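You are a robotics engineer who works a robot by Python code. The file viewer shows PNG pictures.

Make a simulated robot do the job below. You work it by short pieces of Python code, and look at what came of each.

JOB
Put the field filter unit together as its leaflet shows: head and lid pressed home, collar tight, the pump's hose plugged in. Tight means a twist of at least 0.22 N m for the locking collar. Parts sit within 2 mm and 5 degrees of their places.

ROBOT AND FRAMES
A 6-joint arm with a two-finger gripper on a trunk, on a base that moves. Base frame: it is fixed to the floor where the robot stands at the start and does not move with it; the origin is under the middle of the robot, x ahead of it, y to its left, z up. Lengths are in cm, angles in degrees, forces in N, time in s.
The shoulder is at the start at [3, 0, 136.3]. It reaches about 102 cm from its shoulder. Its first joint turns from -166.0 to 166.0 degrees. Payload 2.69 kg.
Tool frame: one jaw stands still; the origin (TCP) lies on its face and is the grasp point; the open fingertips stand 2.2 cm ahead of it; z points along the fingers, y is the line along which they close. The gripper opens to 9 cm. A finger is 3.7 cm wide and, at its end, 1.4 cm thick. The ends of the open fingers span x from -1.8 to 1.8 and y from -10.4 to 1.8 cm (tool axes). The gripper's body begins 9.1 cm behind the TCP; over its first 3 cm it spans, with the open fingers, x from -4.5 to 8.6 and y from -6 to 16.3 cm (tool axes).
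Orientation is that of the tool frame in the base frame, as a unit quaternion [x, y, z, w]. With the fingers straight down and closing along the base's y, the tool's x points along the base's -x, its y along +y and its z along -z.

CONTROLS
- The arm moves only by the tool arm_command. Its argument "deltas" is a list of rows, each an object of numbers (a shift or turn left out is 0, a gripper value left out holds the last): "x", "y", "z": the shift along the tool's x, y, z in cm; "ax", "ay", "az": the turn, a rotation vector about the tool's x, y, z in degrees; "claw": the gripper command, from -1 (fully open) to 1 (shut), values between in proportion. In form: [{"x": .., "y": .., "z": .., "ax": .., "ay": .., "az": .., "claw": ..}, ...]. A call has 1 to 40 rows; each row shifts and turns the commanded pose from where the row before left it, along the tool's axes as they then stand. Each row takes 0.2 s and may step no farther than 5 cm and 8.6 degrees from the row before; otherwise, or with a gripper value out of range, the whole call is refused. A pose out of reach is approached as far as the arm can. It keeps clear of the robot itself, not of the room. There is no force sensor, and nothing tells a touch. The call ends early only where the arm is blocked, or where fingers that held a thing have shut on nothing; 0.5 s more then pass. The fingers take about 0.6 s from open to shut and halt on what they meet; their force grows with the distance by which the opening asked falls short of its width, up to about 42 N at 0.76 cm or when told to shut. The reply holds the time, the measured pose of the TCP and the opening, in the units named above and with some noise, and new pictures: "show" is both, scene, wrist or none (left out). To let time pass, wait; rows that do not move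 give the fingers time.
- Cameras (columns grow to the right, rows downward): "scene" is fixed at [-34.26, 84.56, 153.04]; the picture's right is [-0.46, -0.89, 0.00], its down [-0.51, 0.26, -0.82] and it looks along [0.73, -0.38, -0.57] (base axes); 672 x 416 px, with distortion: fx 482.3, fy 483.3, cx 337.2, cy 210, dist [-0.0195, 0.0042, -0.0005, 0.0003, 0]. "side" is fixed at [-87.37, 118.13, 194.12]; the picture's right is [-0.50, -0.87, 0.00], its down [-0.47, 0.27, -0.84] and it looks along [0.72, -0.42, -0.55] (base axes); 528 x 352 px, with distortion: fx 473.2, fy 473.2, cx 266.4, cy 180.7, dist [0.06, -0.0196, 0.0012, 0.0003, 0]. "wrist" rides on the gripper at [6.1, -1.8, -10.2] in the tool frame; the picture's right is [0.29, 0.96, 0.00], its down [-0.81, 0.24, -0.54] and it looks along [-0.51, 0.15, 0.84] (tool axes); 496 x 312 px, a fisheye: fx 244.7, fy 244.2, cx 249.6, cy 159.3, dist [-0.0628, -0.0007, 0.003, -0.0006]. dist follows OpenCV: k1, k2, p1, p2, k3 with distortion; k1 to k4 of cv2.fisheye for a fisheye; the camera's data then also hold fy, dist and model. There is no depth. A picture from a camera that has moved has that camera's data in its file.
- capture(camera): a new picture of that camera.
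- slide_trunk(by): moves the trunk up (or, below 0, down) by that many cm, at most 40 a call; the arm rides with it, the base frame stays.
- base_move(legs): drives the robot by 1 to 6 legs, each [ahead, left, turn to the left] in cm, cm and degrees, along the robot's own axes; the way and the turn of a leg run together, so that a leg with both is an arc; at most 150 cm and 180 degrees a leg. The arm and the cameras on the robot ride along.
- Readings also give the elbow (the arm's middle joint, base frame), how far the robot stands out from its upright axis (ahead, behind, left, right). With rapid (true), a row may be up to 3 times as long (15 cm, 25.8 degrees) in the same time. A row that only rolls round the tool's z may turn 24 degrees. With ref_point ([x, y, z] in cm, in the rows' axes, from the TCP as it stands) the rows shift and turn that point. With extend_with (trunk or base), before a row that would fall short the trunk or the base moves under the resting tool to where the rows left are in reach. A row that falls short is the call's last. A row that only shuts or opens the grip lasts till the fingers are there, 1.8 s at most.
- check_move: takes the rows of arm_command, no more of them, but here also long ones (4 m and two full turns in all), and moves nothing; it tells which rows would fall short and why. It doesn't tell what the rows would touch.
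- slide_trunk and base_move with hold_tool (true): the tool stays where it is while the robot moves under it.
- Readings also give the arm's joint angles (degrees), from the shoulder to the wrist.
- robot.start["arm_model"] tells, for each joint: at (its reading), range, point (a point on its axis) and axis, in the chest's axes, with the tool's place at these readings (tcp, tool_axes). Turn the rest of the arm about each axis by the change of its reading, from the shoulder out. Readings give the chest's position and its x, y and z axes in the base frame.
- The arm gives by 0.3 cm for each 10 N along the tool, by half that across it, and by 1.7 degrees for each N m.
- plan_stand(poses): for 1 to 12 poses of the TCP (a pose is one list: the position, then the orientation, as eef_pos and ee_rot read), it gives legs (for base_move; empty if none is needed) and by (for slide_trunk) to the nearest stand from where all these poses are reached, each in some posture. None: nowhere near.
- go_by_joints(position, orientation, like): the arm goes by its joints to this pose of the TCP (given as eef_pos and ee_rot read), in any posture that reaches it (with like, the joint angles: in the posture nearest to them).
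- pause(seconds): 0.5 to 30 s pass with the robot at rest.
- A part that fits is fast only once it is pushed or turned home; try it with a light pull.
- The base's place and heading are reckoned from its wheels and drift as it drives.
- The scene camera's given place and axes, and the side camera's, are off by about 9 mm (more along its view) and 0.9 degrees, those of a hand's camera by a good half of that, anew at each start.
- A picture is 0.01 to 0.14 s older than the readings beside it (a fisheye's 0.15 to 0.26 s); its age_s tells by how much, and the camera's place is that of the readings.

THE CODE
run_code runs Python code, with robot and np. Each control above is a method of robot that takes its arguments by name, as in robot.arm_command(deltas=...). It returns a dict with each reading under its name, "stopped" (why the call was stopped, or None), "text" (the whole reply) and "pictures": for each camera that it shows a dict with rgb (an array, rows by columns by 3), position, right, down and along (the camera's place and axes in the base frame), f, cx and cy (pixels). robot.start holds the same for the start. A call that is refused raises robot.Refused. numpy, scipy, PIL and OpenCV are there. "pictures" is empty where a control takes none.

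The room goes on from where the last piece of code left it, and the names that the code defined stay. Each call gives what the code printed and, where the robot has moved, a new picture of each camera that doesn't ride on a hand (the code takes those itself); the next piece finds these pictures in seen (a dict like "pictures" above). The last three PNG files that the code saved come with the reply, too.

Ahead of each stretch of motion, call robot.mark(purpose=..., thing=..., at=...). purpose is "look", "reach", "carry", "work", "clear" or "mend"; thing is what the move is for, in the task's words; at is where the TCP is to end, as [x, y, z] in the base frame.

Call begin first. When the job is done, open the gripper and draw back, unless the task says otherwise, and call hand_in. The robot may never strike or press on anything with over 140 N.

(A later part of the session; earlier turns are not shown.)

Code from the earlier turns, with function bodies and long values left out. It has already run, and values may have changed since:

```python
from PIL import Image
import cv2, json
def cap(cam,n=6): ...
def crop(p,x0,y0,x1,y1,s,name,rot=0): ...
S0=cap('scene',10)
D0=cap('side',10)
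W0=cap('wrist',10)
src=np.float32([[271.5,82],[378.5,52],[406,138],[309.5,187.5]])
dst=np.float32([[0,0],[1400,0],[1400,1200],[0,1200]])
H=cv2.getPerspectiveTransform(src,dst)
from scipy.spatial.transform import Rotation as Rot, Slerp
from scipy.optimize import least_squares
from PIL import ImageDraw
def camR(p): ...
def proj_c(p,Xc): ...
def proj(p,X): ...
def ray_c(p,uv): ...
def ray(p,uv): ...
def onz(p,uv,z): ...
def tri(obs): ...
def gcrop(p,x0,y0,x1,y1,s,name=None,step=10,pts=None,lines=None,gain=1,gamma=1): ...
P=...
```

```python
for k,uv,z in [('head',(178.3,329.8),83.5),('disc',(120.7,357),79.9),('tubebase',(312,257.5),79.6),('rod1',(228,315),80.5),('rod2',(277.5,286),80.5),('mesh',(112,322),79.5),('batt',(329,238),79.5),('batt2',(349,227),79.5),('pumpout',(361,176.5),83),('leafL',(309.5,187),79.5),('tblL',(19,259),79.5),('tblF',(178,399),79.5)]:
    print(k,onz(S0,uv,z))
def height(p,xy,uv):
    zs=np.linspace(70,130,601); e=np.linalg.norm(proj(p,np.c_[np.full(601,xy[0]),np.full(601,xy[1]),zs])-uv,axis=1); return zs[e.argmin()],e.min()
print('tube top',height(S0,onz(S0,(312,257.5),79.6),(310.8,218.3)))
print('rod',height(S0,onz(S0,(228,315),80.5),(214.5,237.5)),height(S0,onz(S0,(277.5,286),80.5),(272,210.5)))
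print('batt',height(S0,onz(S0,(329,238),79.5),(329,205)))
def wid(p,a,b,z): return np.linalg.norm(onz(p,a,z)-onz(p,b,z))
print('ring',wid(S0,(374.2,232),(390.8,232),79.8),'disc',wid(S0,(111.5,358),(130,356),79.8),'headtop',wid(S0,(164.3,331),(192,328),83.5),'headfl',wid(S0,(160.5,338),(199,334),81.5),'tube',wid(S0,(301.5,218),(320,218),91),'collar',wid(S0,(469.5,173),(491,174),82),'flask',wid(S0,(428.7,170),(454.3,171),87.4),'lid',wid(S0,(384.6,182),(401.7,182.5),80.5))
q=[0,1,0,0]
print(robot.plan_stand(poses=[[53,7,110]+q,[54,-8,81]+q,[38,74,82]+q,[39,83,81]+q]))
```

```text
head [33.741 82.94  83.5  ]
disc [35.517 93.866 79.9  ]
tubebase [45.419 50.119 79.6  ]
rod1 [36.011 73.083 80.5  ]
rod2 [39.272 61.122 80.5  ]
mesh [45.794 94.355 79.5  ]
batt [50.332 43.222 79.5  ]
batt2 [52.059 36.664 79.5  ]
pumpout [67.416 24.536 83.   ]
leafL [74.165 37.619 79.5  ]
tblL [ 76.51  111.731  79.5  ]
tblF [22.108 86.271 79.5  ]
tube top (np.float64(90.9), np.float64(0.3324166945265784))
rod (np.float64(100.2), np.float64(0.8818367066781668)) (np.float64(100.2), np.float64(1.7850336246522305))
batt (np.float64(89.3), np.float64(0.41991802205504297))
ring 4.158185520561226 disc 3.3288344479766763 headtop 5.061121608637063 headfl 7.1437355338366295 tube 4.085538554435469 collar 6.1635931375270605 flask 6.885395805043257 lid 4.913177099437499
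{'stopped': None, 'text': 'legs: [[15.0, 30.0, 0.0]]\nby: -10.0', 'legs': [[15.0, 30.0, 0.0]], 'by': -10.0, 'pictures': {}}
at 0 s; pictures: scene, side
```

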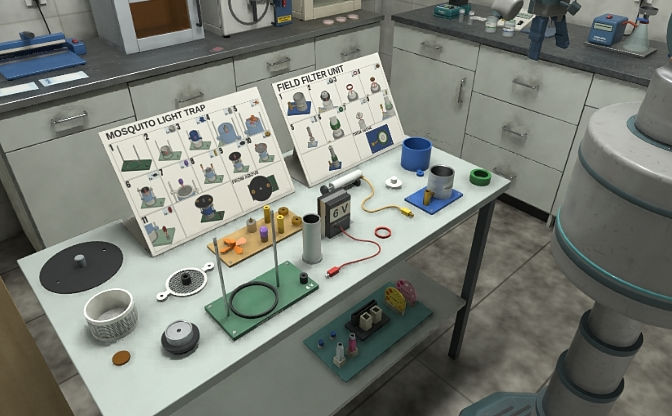

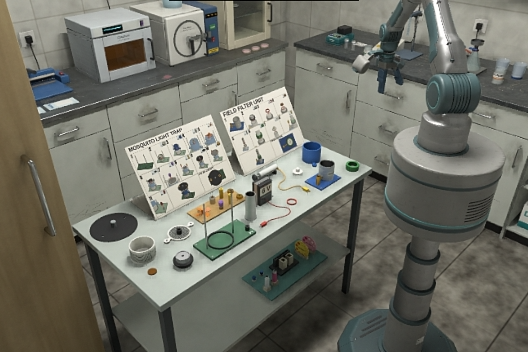

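```python
r=robot.start
tcp=np.array(r['eef_pos']);Rt=Rot.from_quat(r['ee_rot']).as_matrix()
tp=np.array([[0,0,0],[0,0,2.2],[0,-9,2.2],[0,-9,0],[0,0,-9.1],[6.1,-1.8,-10.2]])
gcrop(D0,345,20,425,105,12,'a.png',pts=proj(D0,tcp+tp@Rt.T),gamma=.7)
gcrop(S0,490,0,600,70,12,'b.png',pts=proj(S0,tcp+tp@Rt.T),gamma=.7)
tp2=np.array([[x,y,z] for x in(-1.8,0,1.8) for y in (0,-9) for z in (2.2,0,-3)])
gcrop(W0,0,50,360,312,4,'c.png',step=20,pts=proj(W0,tcp+tp2@Rt.T),gamma=.55)
```

```text
at 0 s; pictures: a.png, b.png, c.png
```

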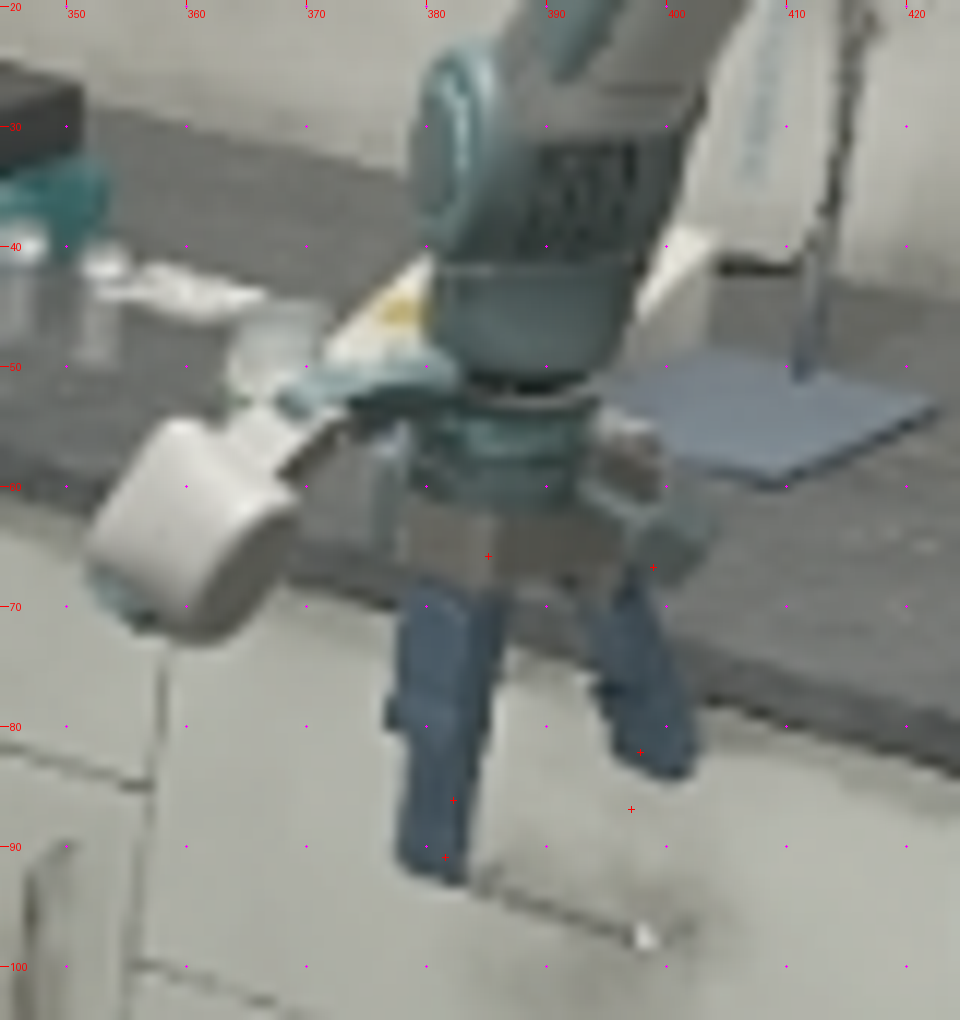

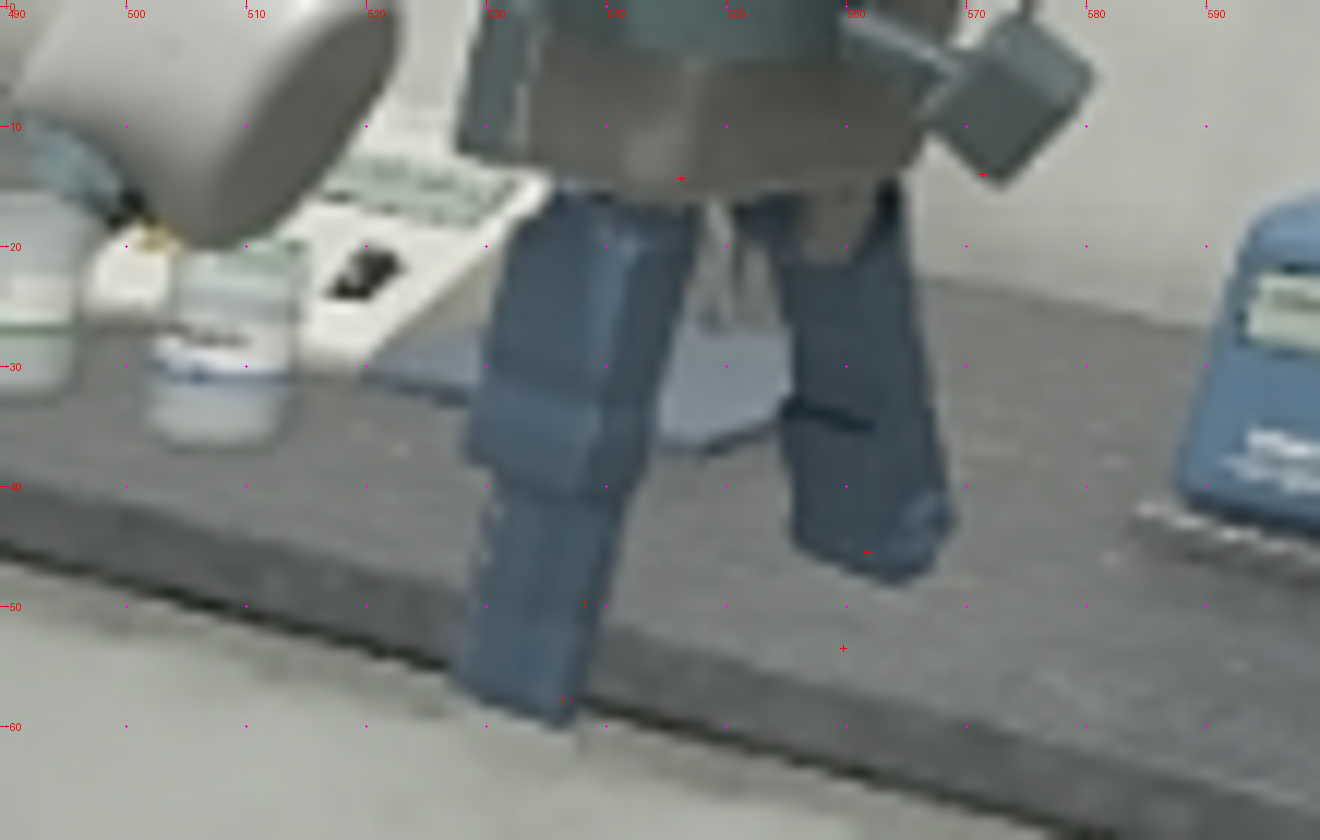

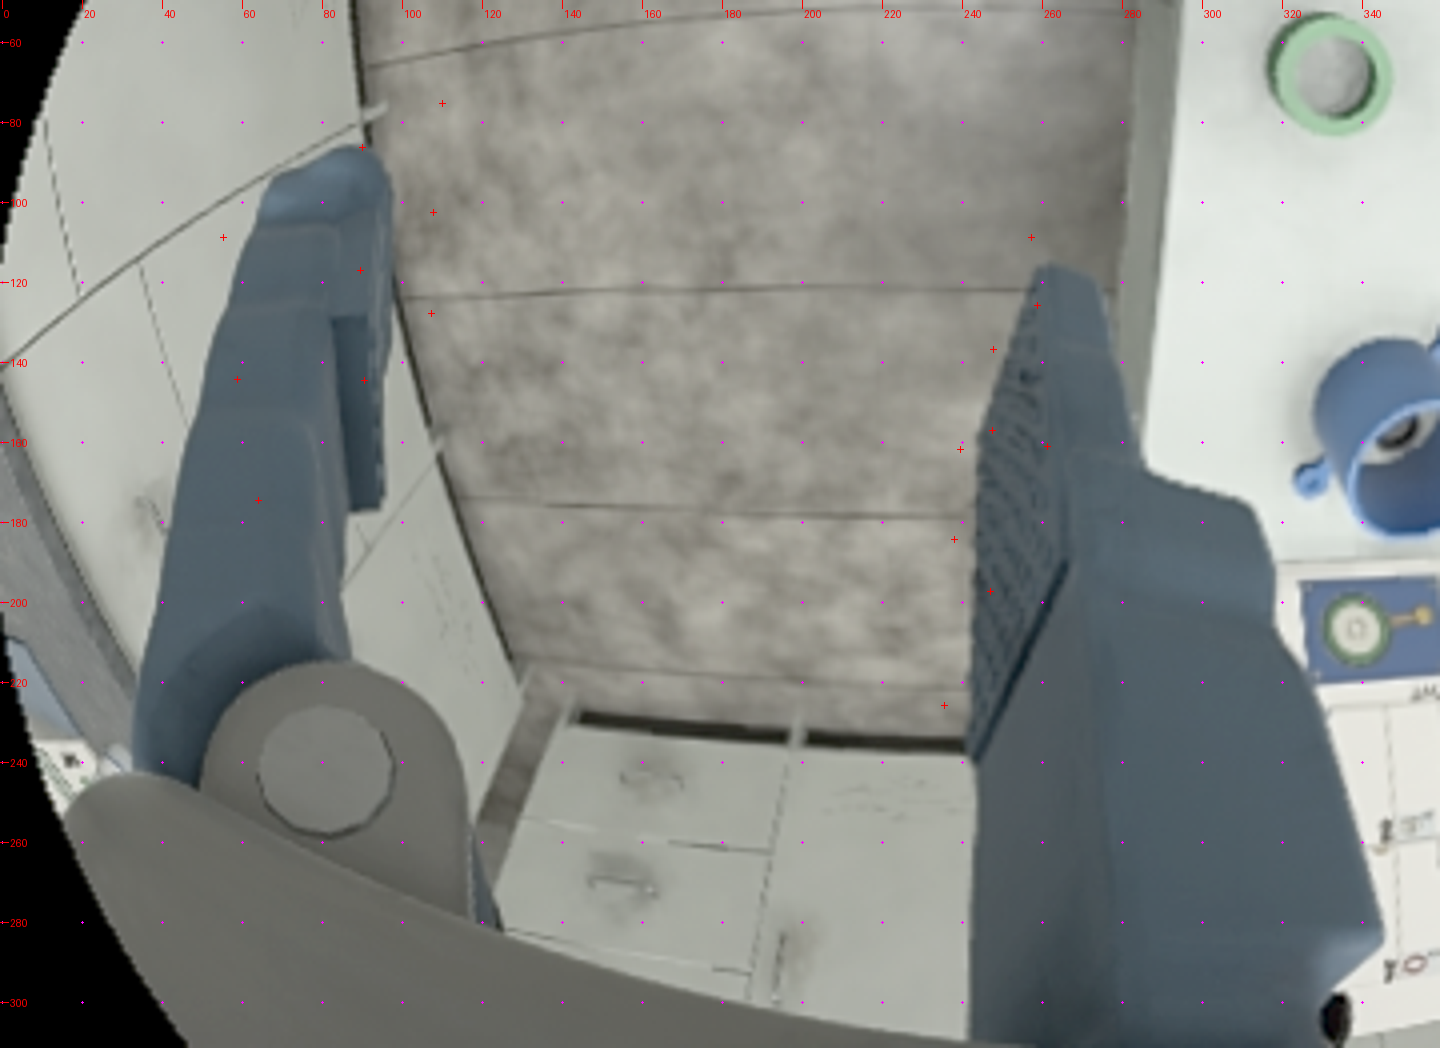

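```python
robot.mark(purpose='reach',thing='head',at=[33.7,85.6,84])
r=robot.base_move(legs=[[2,31,0]]);print(r['text'])
W1=cap('wrist',8);S1=cap('scene',6);D1=cap('side',6);r1=r
c=robot.capture(camera='wrist');print(c.keys())
r=robot.slide_trunk(by=-11);print(r['text']);r2=r
W2=cap('wrist',8);S2=cap('scene',6);D2=cap('side',6)
gcrop(W1,0,0,496,312,3,'a.png',step=20);gcrop(W2,0,0,496,312,3,'b.png',step=20)
print(W1['position'],W2['position'])
```

```text
time_s: 2.5
eef_pos: [59.59, 7.05, 114.72]
ee_rot: [-0.003, 1.0, 0.001, -0.001]
opening: 9.03
joint angles: [23.6, 42.5, 0.0, 94.3, 0.1, 43.1, -23.7]
elbow: [32.57, 18.41, 163.23]
trunk travel left (down, up): [-43.1, 10.9]
robot x, y, heading: [2.32, 30.38, 0.2]
stands out: [63.4, 27.0, 27.0, 34.4]
chest position: [2.61, 30.12, 136.18]
chest axes: [[1.0, 0.0075, -0.0034], [-0.0075, 1.0, 0.001], [0.0034, -0.0009, 1.0]]
dict_keys(['stopped', 'text', 'taken', 'pictures'])
time_s: 4.4
eef_pos: [59.57, 7.06, 103.82]
ee_rot: [-0.003, 1.0, 0.001, -0.001]
opening: 9.03
joint angles: [23.6, 42.5, 0.0, 94.2, 0.1, 43.2, -23.7]
elbow: [32.99, 18.53, 152.52]
trunk travel left (down, up): [-32.1, 21.9]
robot x, y, heading: [2.32, 30.36, 0.2]
stands out: [63.4, 27.0, 27.0, 34.4]
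chest position: [2.5, 30.2, 125.16]
chest axes: [[1.0, 0.0073, -0.0032], [-0.0073, 1.0, 0.0012], [0.0032, -0.0012, 1.0]]
[ 53.52   5.21 125.03] [ 53.46   5.19 114.3 ]
at 4 s; pictures: scene, side, a.png, b.png
```

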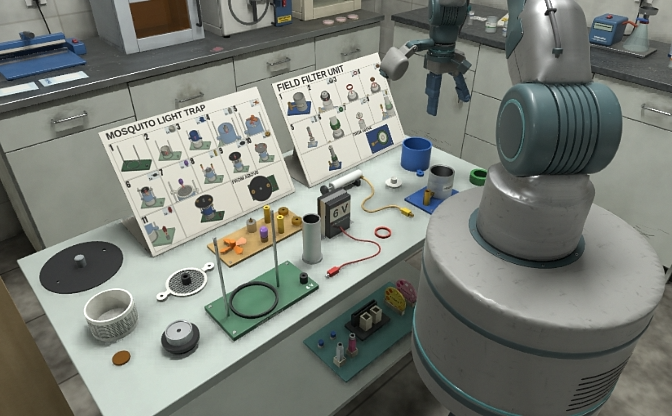

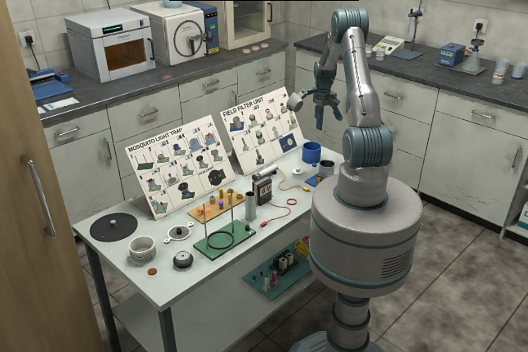

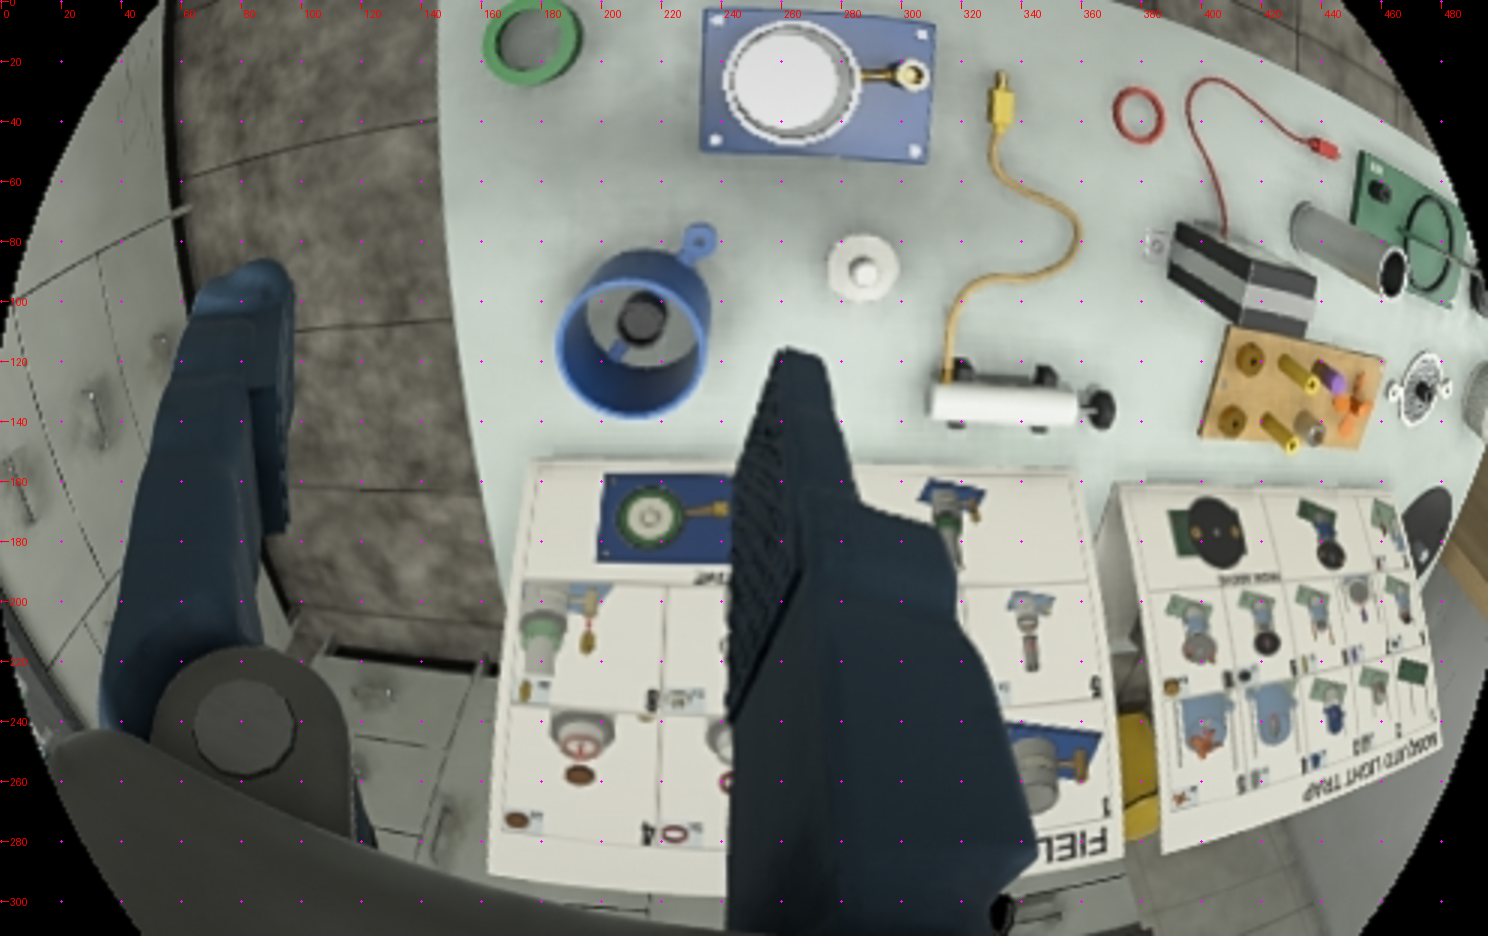

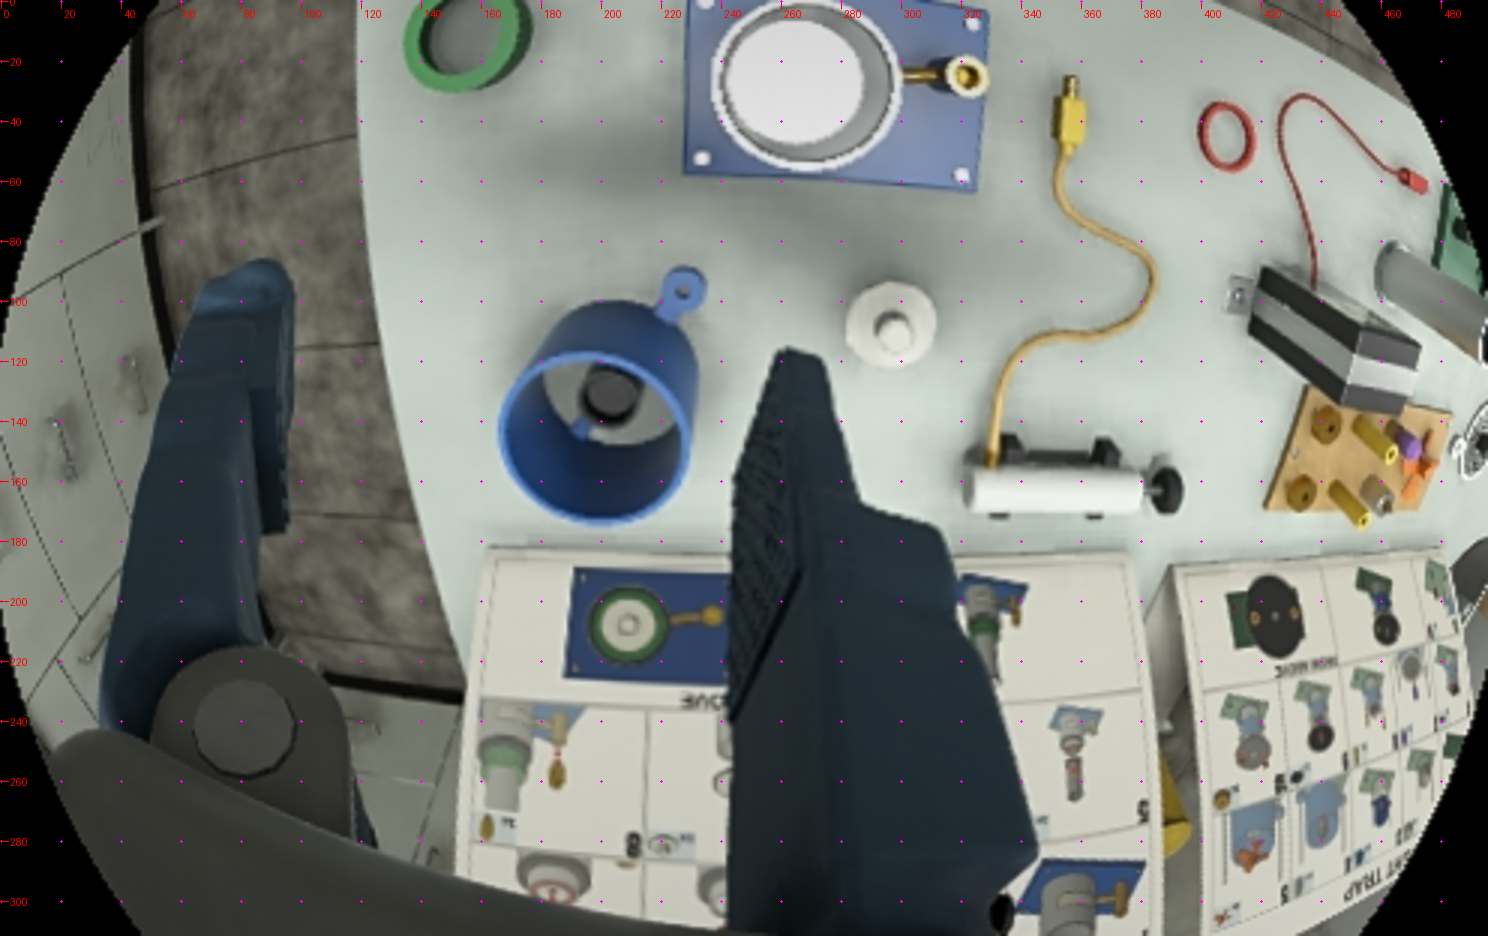

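```python
for i in range(3):
    c=robot.capture(camera='wrist');p=c['pictures']['wrist'];print(c['taken'],p['position'],p['right'],p['down'],p['along'],p['age_s'],p['rgb'][100:103,150,0])
np.set_printoptions(precision=4,suppress=True)
for i in range(3):
    r=robot.pause(seconds=0.5);p=robot.capture(camera='wrist')['pictures']['wrist']
    print(r['eef_pos'],r['ee_rot'],r['joint angles'],r['chest position'],r['robot x, y, heading'],p['position'],p['right'],p['along'])
for W in (W0,W1,W2): print(W['position'],W['right'],W['down'],W['along'])
crop(W2,150,180,390,312,6,'a.png',180)
```

```text
[ 53.46   5.19 114.3 ] [-0.294  0.956  0.002] [0.806 0.247 0.537] [ 0.513  0.16  -0.844] 0.203 [200 202 202]
 [ 53.46   5.19 114.3 ] [-0.294  0.956  0.002] [0.806 0.247 0.537] [ 0.513  0.16  -0.844] 0.203 [192 195 194]
 [ 53.46   5.19 114.3 ] [-0.294  0.956  0.002] [0.806 0.247 0.537] [ 0.513  0.16  -0.844] 0.203 [199 200 202]
[59.62, 7.06, 103.78] [-0.003, 1.0, 0.001, -0.001] [23.6, 42.5, 0.0, 94.2, 0.1, 43.2, -23.7] [2.52, 30.2, 125.16] [2.32, 30.36, 0.2] [ 53.55   5.11 114.02] [-0.294   0.9558  0.0026] [ 0.5099  0.1591 -0.8454]
[59.62, 7.06, 103.77] [-0.003, 1.0, 0.001, -0.001] [23.6, 42.5, 0.0, 94.2, 0.1, 43.2, -23.7] [2.52, 30.2, 125.16] [2.32, 30.36, 0.2] [ 53.55   5.11 114.02] [-0.294   0.9558  0.0026] [ 0.5099  0.1592 -0.8454]
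[59.62, 7.06, 103.77] [-0.003, 1.0, 0.001, -0.001] [23.6, 42.5, 0.0, 94.2, 0.1, 43.2, -23.7] [2.52, 30.19, 125.16] [2.32, 30.36, 0.2] [ 53.55   5.11 114.01] [-0.294   0.9558  0.0026] [ 0.5098  0.1592 -0.8454]
[ 51.2  -25.5  125.09] [-0.2893  0.9573  0.0003] [0.8081 0.244  0.5362] [ 0.5133  0.1553 -0.8441]
[ 53.52   5.21 125.03] [-0.2959  0.9552  0.0035] [0.8069 0.248  0.5361] [ 0.5111  0.1614 -0.8442]
[ 53.46   5.19 114.3 ] [-0.2944  0.9556  0.0018] [0.8065 0.2473 0.5371] [ 0.5129  0.1596 -0.8435]
at 6 s; pictures: scene, side, a.png
```

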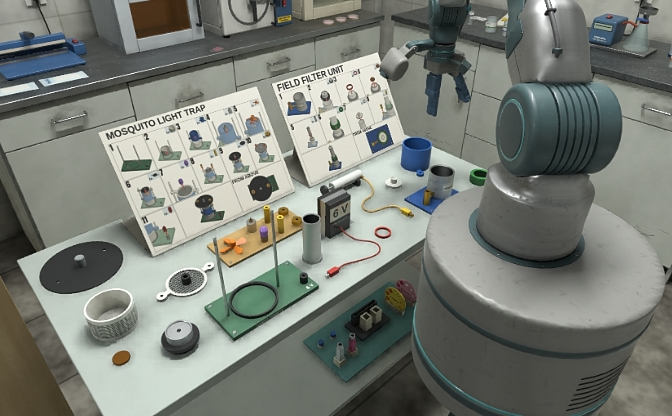

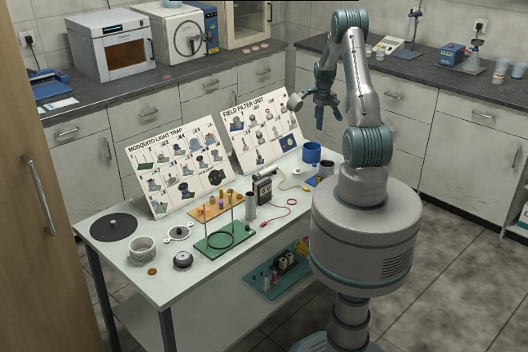

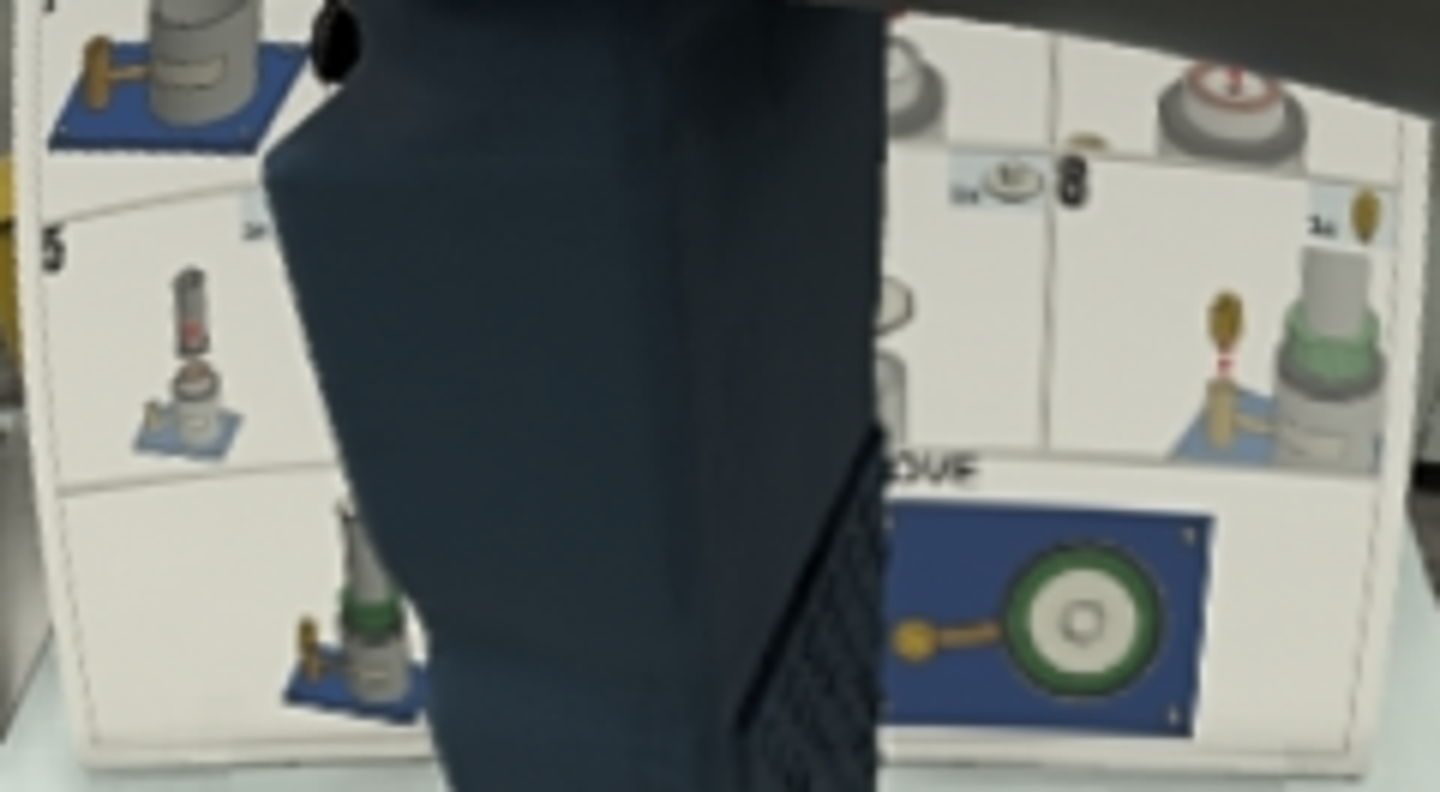

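```python
V={}   # settled wrist views
def view(name,r,n=8,fixed=True):
    p=cap('wrist',n); p['r']={k:v for k,v in r.items() if k!='pictures'}
    if fixed: p['S']=cap('scene',6); p['D']=cap('side',3)
    V[name]=p; return p
view('v2',r)
rs=[(robot.start,W0),(r,V['v2'])]
def nominal():
    Rs=[];ts=[]
    for rr,p in [(robot.start,W0)]+[(v['r'],v) for v in V.values()]:
        Rt=Rot.from_quat(rr['ee_rot']).as_matrix(); Rs.append(Rt.T@camR(p))
    Rn=Rot.from_matrix(Rs).mean().as_matrix()
    for rr,p in [(robot.start,W0)]+[(v['r'],v) for v in V.values()]:
        Rt=camR(p)@Rn.T; ts.append(Rt.T@(p['position']-rr['eef_pos']))
    return Rn,np.array(ts)
Rn,ts=nominal();print(Rn.T,ts);tn=ts[-1]
R0=np.diag([-1.,1,-1])
def Rz(a): return Rot.from_euler('z',a,degrees=True).as_matrix()
def Ry(a): return Rot.from_euler('y',a,degrees=True).as_matrix()
def Rx(a): return Rot.from_euler('x',a,degrees=True).as_matrix()
def ori(yaw,tilt=0):  # tilt>0: fingers lean toward heading yaw, hand camera below ; tilt<0 camera above
    return Rz(yaw)@Ry(-tilt)@R0
def claw(op): return float(np.clip(1-2*op/9.0,-1,1))
AM=robot.start['arm_model']
def fk(q,rr):
    Rr=np.eye(3);t=np.zeros(3);pts=[]
    for i in range(7):
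        a=np.array(AM['axis'][i]);pt=np.array(AM['point'][i]);pts.append(Rr@pt+t)
        if np.linalg.norm(a)<.5: continue
        Ri=Rot.from_rotvec(a/np.linalg.norm(a)*np.radians(q[i]-AM['at'][i])).as_matrix()
        t=t+Rr@(pt-Ri@pt);Rr=Rr@Ri
    C=np.array(rr['chest axes']).T;c=np.array(rr['chest position'])
    return C@(Rr@np.array(AM['tcp'])+t)+c, C@Rr@np.array(AM['tool_axes']).T, np.array(pts)@C.T+c
def ik(p,Rm,q0,rr):
    def f(x):
        a,b,_=fk(x,rr); return np.r_[a-p,30*Rot.from_matrix(b@Rm.T).as_rotvec(),1e-4*(x-q0)]
    s=least_squares(f,np.array(q0,float)); return s.x,np.linalg.norm(s.fun[:6])
print(fk(r['joint angles'],r)[0],r['eef_pos'])
class St: pass
st=St(); st.p=np.array(r['eef_pos']); st.R=camR(V['v2'])@Rn.T; st.r=r; st.op=9.0
def plan(wps,v=4.2,w=7.5,acc=1.3,blend=4.0,ref=(0,0,0),start=None):
    """wps: list of (pos,R) of the point ref; returns TCP poses, one per row, on a rounded, eased path"""
    ref=np.array(ref,float); p0,R0_=start if start is not None else (st.p,st.R)
    ps=[p0+R0_@ref]+[np.array(a[0],float) for a in wps];Rs=[R0_]+[a[1] for a in wps]
    L=[0]
    for i in range(len(wps)):
        ang=np.degrees(Rot.from_matrix(Rs[i].T@Rs[i+1]).magnitude())
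        L.append(L[-1]+max(np.linalg.norm(ps[i+1]-ps[i]),ang/w*v,1e-4))
    L=np.array(L);ps=np.array(ps);Q=Rot.from_matrix(Rs).as_quat()
    for i in range(1,len(Q)):
        if Q[i]@Q[i-1]<0:Q[i]*=-1
    sl=Slerp(L,Rot.from_matrix(Rs));T=L[-1]
    n=1
    while True:
        k=np.arange(n);sp=np.minimum(v,np.minimum((k+.6)*acc,(n-k-.4)*acc))
        if sp.sum()>=T:break
        n+=1
    s=np.cumsum(sp)*T/sp.sum();out=[]
    for si in s:
        si=min(si,T);b=max(min(blend,si,T-si),0);ss=np.clip(si+np.linspace(-b,b,15),0,T)
        p=np.stack([np.interp(ss,L,ps[:,j]) for j in range(3)],1).mean(0);Rm=sl(ss).mean().as_matrix()
        out.append((p-Rm@ref,Rm))
    return out
def torows(poses,op=None,start=None):
    p,Rm=start if start is not None else (st.p,st.R);rows=[]
    for i,(p2,R2) in enumerate(poses):
        d=Rm.T@(p2-p);a=np.degrees(Rot.from_matrix(Rm.T@R2).as_rotvec())
        row=dict(x=float(d[0]),y=float(d[1]),z=float(d[2]),ax=float(a[0]),ay=float(a[1]),az=float(a[2]))
        if op is not None and i==0: row['claw']=claw(op)
        rows.append(row);p,Rm=p2,R2
    return rows
def report(r):
    Rm=Rot.from_quat(r['ee_rot']).as_matrix()
    print('t',r['time_s'],'pos',r['eef_pos'],'err',np.round(np.array(r['eef_pos'])-st.p,2),'rot err',np.round(np.degrees(Rot.from_matrix(Rm@st.R.T).as_rotvec()),2),'open',r['opening'],'q',r['joint angles'],'STOP' if r['stopped'] else '',r['stopped'] or '')
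def run(poses,op=None,opat=0,hold=0):
    rows=torows(poses)+[{} for _ in range(hold)]
    rows=[x if x else {'x':0.0} for x in rows]
    if op is not None: rows[opat]['claw']=claw(op); st.op=op
    for i in range(0,len(rows),40):
        r=robot.arm_command(deltas=rows[i:i+40]);st.r=r
        if r['stopped']:
            print(r['text']); st.p=np.array(r['eef_pos']);st.R=Rot.from_quat(r['ee_rot']).as_matrix(); raise RuntimeError('stopped')
    if poses: st.p,st.R=poses[-1]
    report(r);return r
def settle(name,**k):
    r=robot.pause(seconds=0.5);st.r=r;p=view(name,r,**k)
    st.mR=camR(p)@Rn.T;st.mp=np.array(r['eef_pos'])
    print(name,'pos',r['eef_pos'],'err',np.round(st.mp-st.p,2),'rot',np.round(np.degrees(Rot.from_matrix(st.mR@st.R.T).as_rotvec()),2),'open',r['opening'])
    return p
def sim(poses,q0=None,every=3):
    q=np.array(q0 if q0 is not None else st.r['joint angles'],float)
    for i,(p,Rm) in enumerate(poses):
        q,e=ik(p,Rm,q,st.r)
        if i%every==0 or i==len(poses)-1: print(i,np.round(p,1),np.round(q[[0,1,3,4,5,6]]),round(e,2))
    return q
pl=plan([((50,35,108),ori(0)),((35,82,107),ori(0)),((33.7,86,84),ori(0))])
sim(pl)
print(robot.check_move(deltas=torows(pl))['text'])
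camT=dict(V['v2']);camT.update(position=tn,right=Rn[:,0],down=Rn[:,1],along=Rn[:,2])
def onax(p,uv,ax,val):
    v=ray(p,uv);t=(val-p['position'][ax])/v[:,ax];return p['position']+v*t[:,None]
print(onax(camT,[(266,190),(243,238),(259,117),(244,160)],1,0))
for x in (1.5,2,2.5):print(x,onax(camT,[(81,242),(95,176),(92,129),(83,105),(66,105)],0,x))
```

```text
[[ 0.2888  0.9574  0.0004]
 [-0.8074  0.2437 -0.5373]
 [-0.5145  0.1549  0.8434]] [[  6.1959  -1.7645 -10.3014]
 [  6.127   -1.8985 -10.2157]]
[ 59.2331   7.2196 104.1228] [59.62, 7.06, 103.77]
0 [ 59.4   7.8 103.9] [ 23.  43.  94.  -0.  43. -23.] 0.0
3 [ 56.3  16.6 105.2] [ 15.  36. 106.   0.  39. -15.] 0.0
6 [ 52.4  28.2 107. ] [  3.  28. 117.   0.  35.  -3.] 0.0
9 [ 48.5  39.8 107.9] [-12.  24. 122.   0.  34.  12.] 0.0
12 [ 44.7  51.5 107.6] [-28.  25. 121.   0.  34.  28.] 0.0
15 [ 41.   63.2 107.4] [-42.  29. 114.   0.  37.  42.] 0.0
18 [ 37.2  75.  107.1] [-54.  36. 102.   0.  42.  54.] 0.0
21 [ 34.7  82.8 102.1] [-60.  46.  91.   0.  43.  61.] 0.0
24 [34. 85. 90.] [-62.  60.  85.   0.  35.  62.] 0.0
27 [33.7 86.  84. ] [-62.  67.  80.   0.  33.  63.] 0.0
every row is in reach
[[ 1.5989  0.     -4.3387]
 [-1.0566 -0.     -4.2231]
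 [ 1.5296  0.      1.7028]
 [-1.3086  0.      1.7421]]
1.5 [[ 1.5    -4.3919 -7.7995]
 [ 1.5    -5.0948 -5.5986]
 [ 1.5    -6.6411 -3.3087]
 [ 1.5    -8.353  -1.6252]
 [ 1.5    -9.2308 -1.9826]]
2 [[ 2.     -4.1225 -8.0606]
 [ 2.     -4.7494 -6.0975]
 [ 2.     -6.1286 -4.0551]
 [ 2.     -7.6555 -2.5535]
 [ 2.     -8.4385 -2.8723]]
2.5 [[ 2.5    -3.853  -8.3217]
 [ 2.5    -4.404  -6.5965]
 [ 2.5    -5.6161 -4.8014]
 [ 2.5    -6.958  -3.4818]
 [ 2.5    -7.6461 -3.7619]]
at 6 s; pictures: scene, side
```

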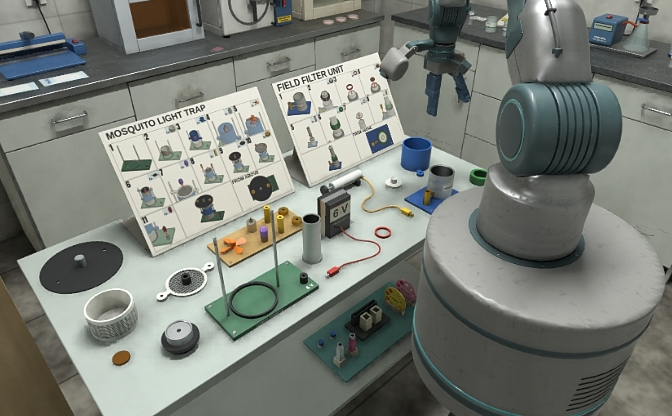

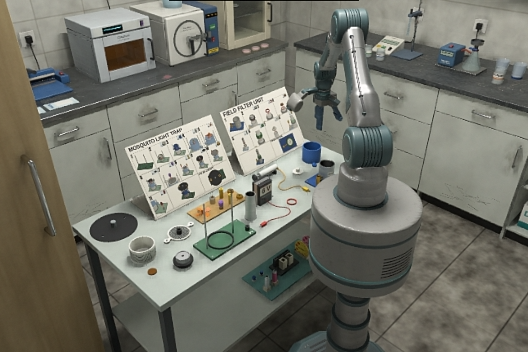

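```python
robot.mark(purpose='reach',thing='head',at=[32,85,84])
run(plan([((50,32,107.5),ori(15))]),op=7.0)
p=settle('v3');gcrop(p,0,0,496,312,3,'a.png',step=20)
run(plan([((38,66,107.5),ori(32))]))
p=settle('v4');gcrop(p,0,0,496,312,3,'b.png',step=20)
print(nominal())
```

```text
t 9.2 pos [49.95, 32.09, 107.49] err [-0.05  0.09 -0.01] rot err [-0.08 -0.24 -0.18] open 7.01 q [-2.0, 24.4, 0.0, 121.9, -0.1, 33.3, -12.4]  
v3 pos [49.95, 32.07, 107.45] err [-0.05  0.07 -0.05] rot [-0.06 -0.06 -0.13] open 7.01
t 12.9 pos [37.9, 66.15, 107.62] err [-0.1   0.15  0.12] rot err [-0.13 -0.39 -0.2 ] open 7.01 q [-47.4, 27.9, 0.0, 115.3, -0.6, 36.4, 16.5]  
v4 pos [37.9, 66.14, 107.62] err [-0.1   0.14  0.12] rot [-0.14 -0.34 -0.29] open 7.01
(array([[ 0.2887, -0.8077, -0.514 ],
       [ 0.9574,  0.2437,  0.1547],
       [ 0.0004, -0.5368,  0.8437]]), array([[  6.1899,  -1.7619, -10.3055],
       [  6.121 ,  -1.8959, -10.2198],
       [  6.0158,  -1.7518, -10.3857],
       [  6.2055,  -1.8542, -10.3286]]))
at 13 s; pictures: scene, side, a.png, b.png
```

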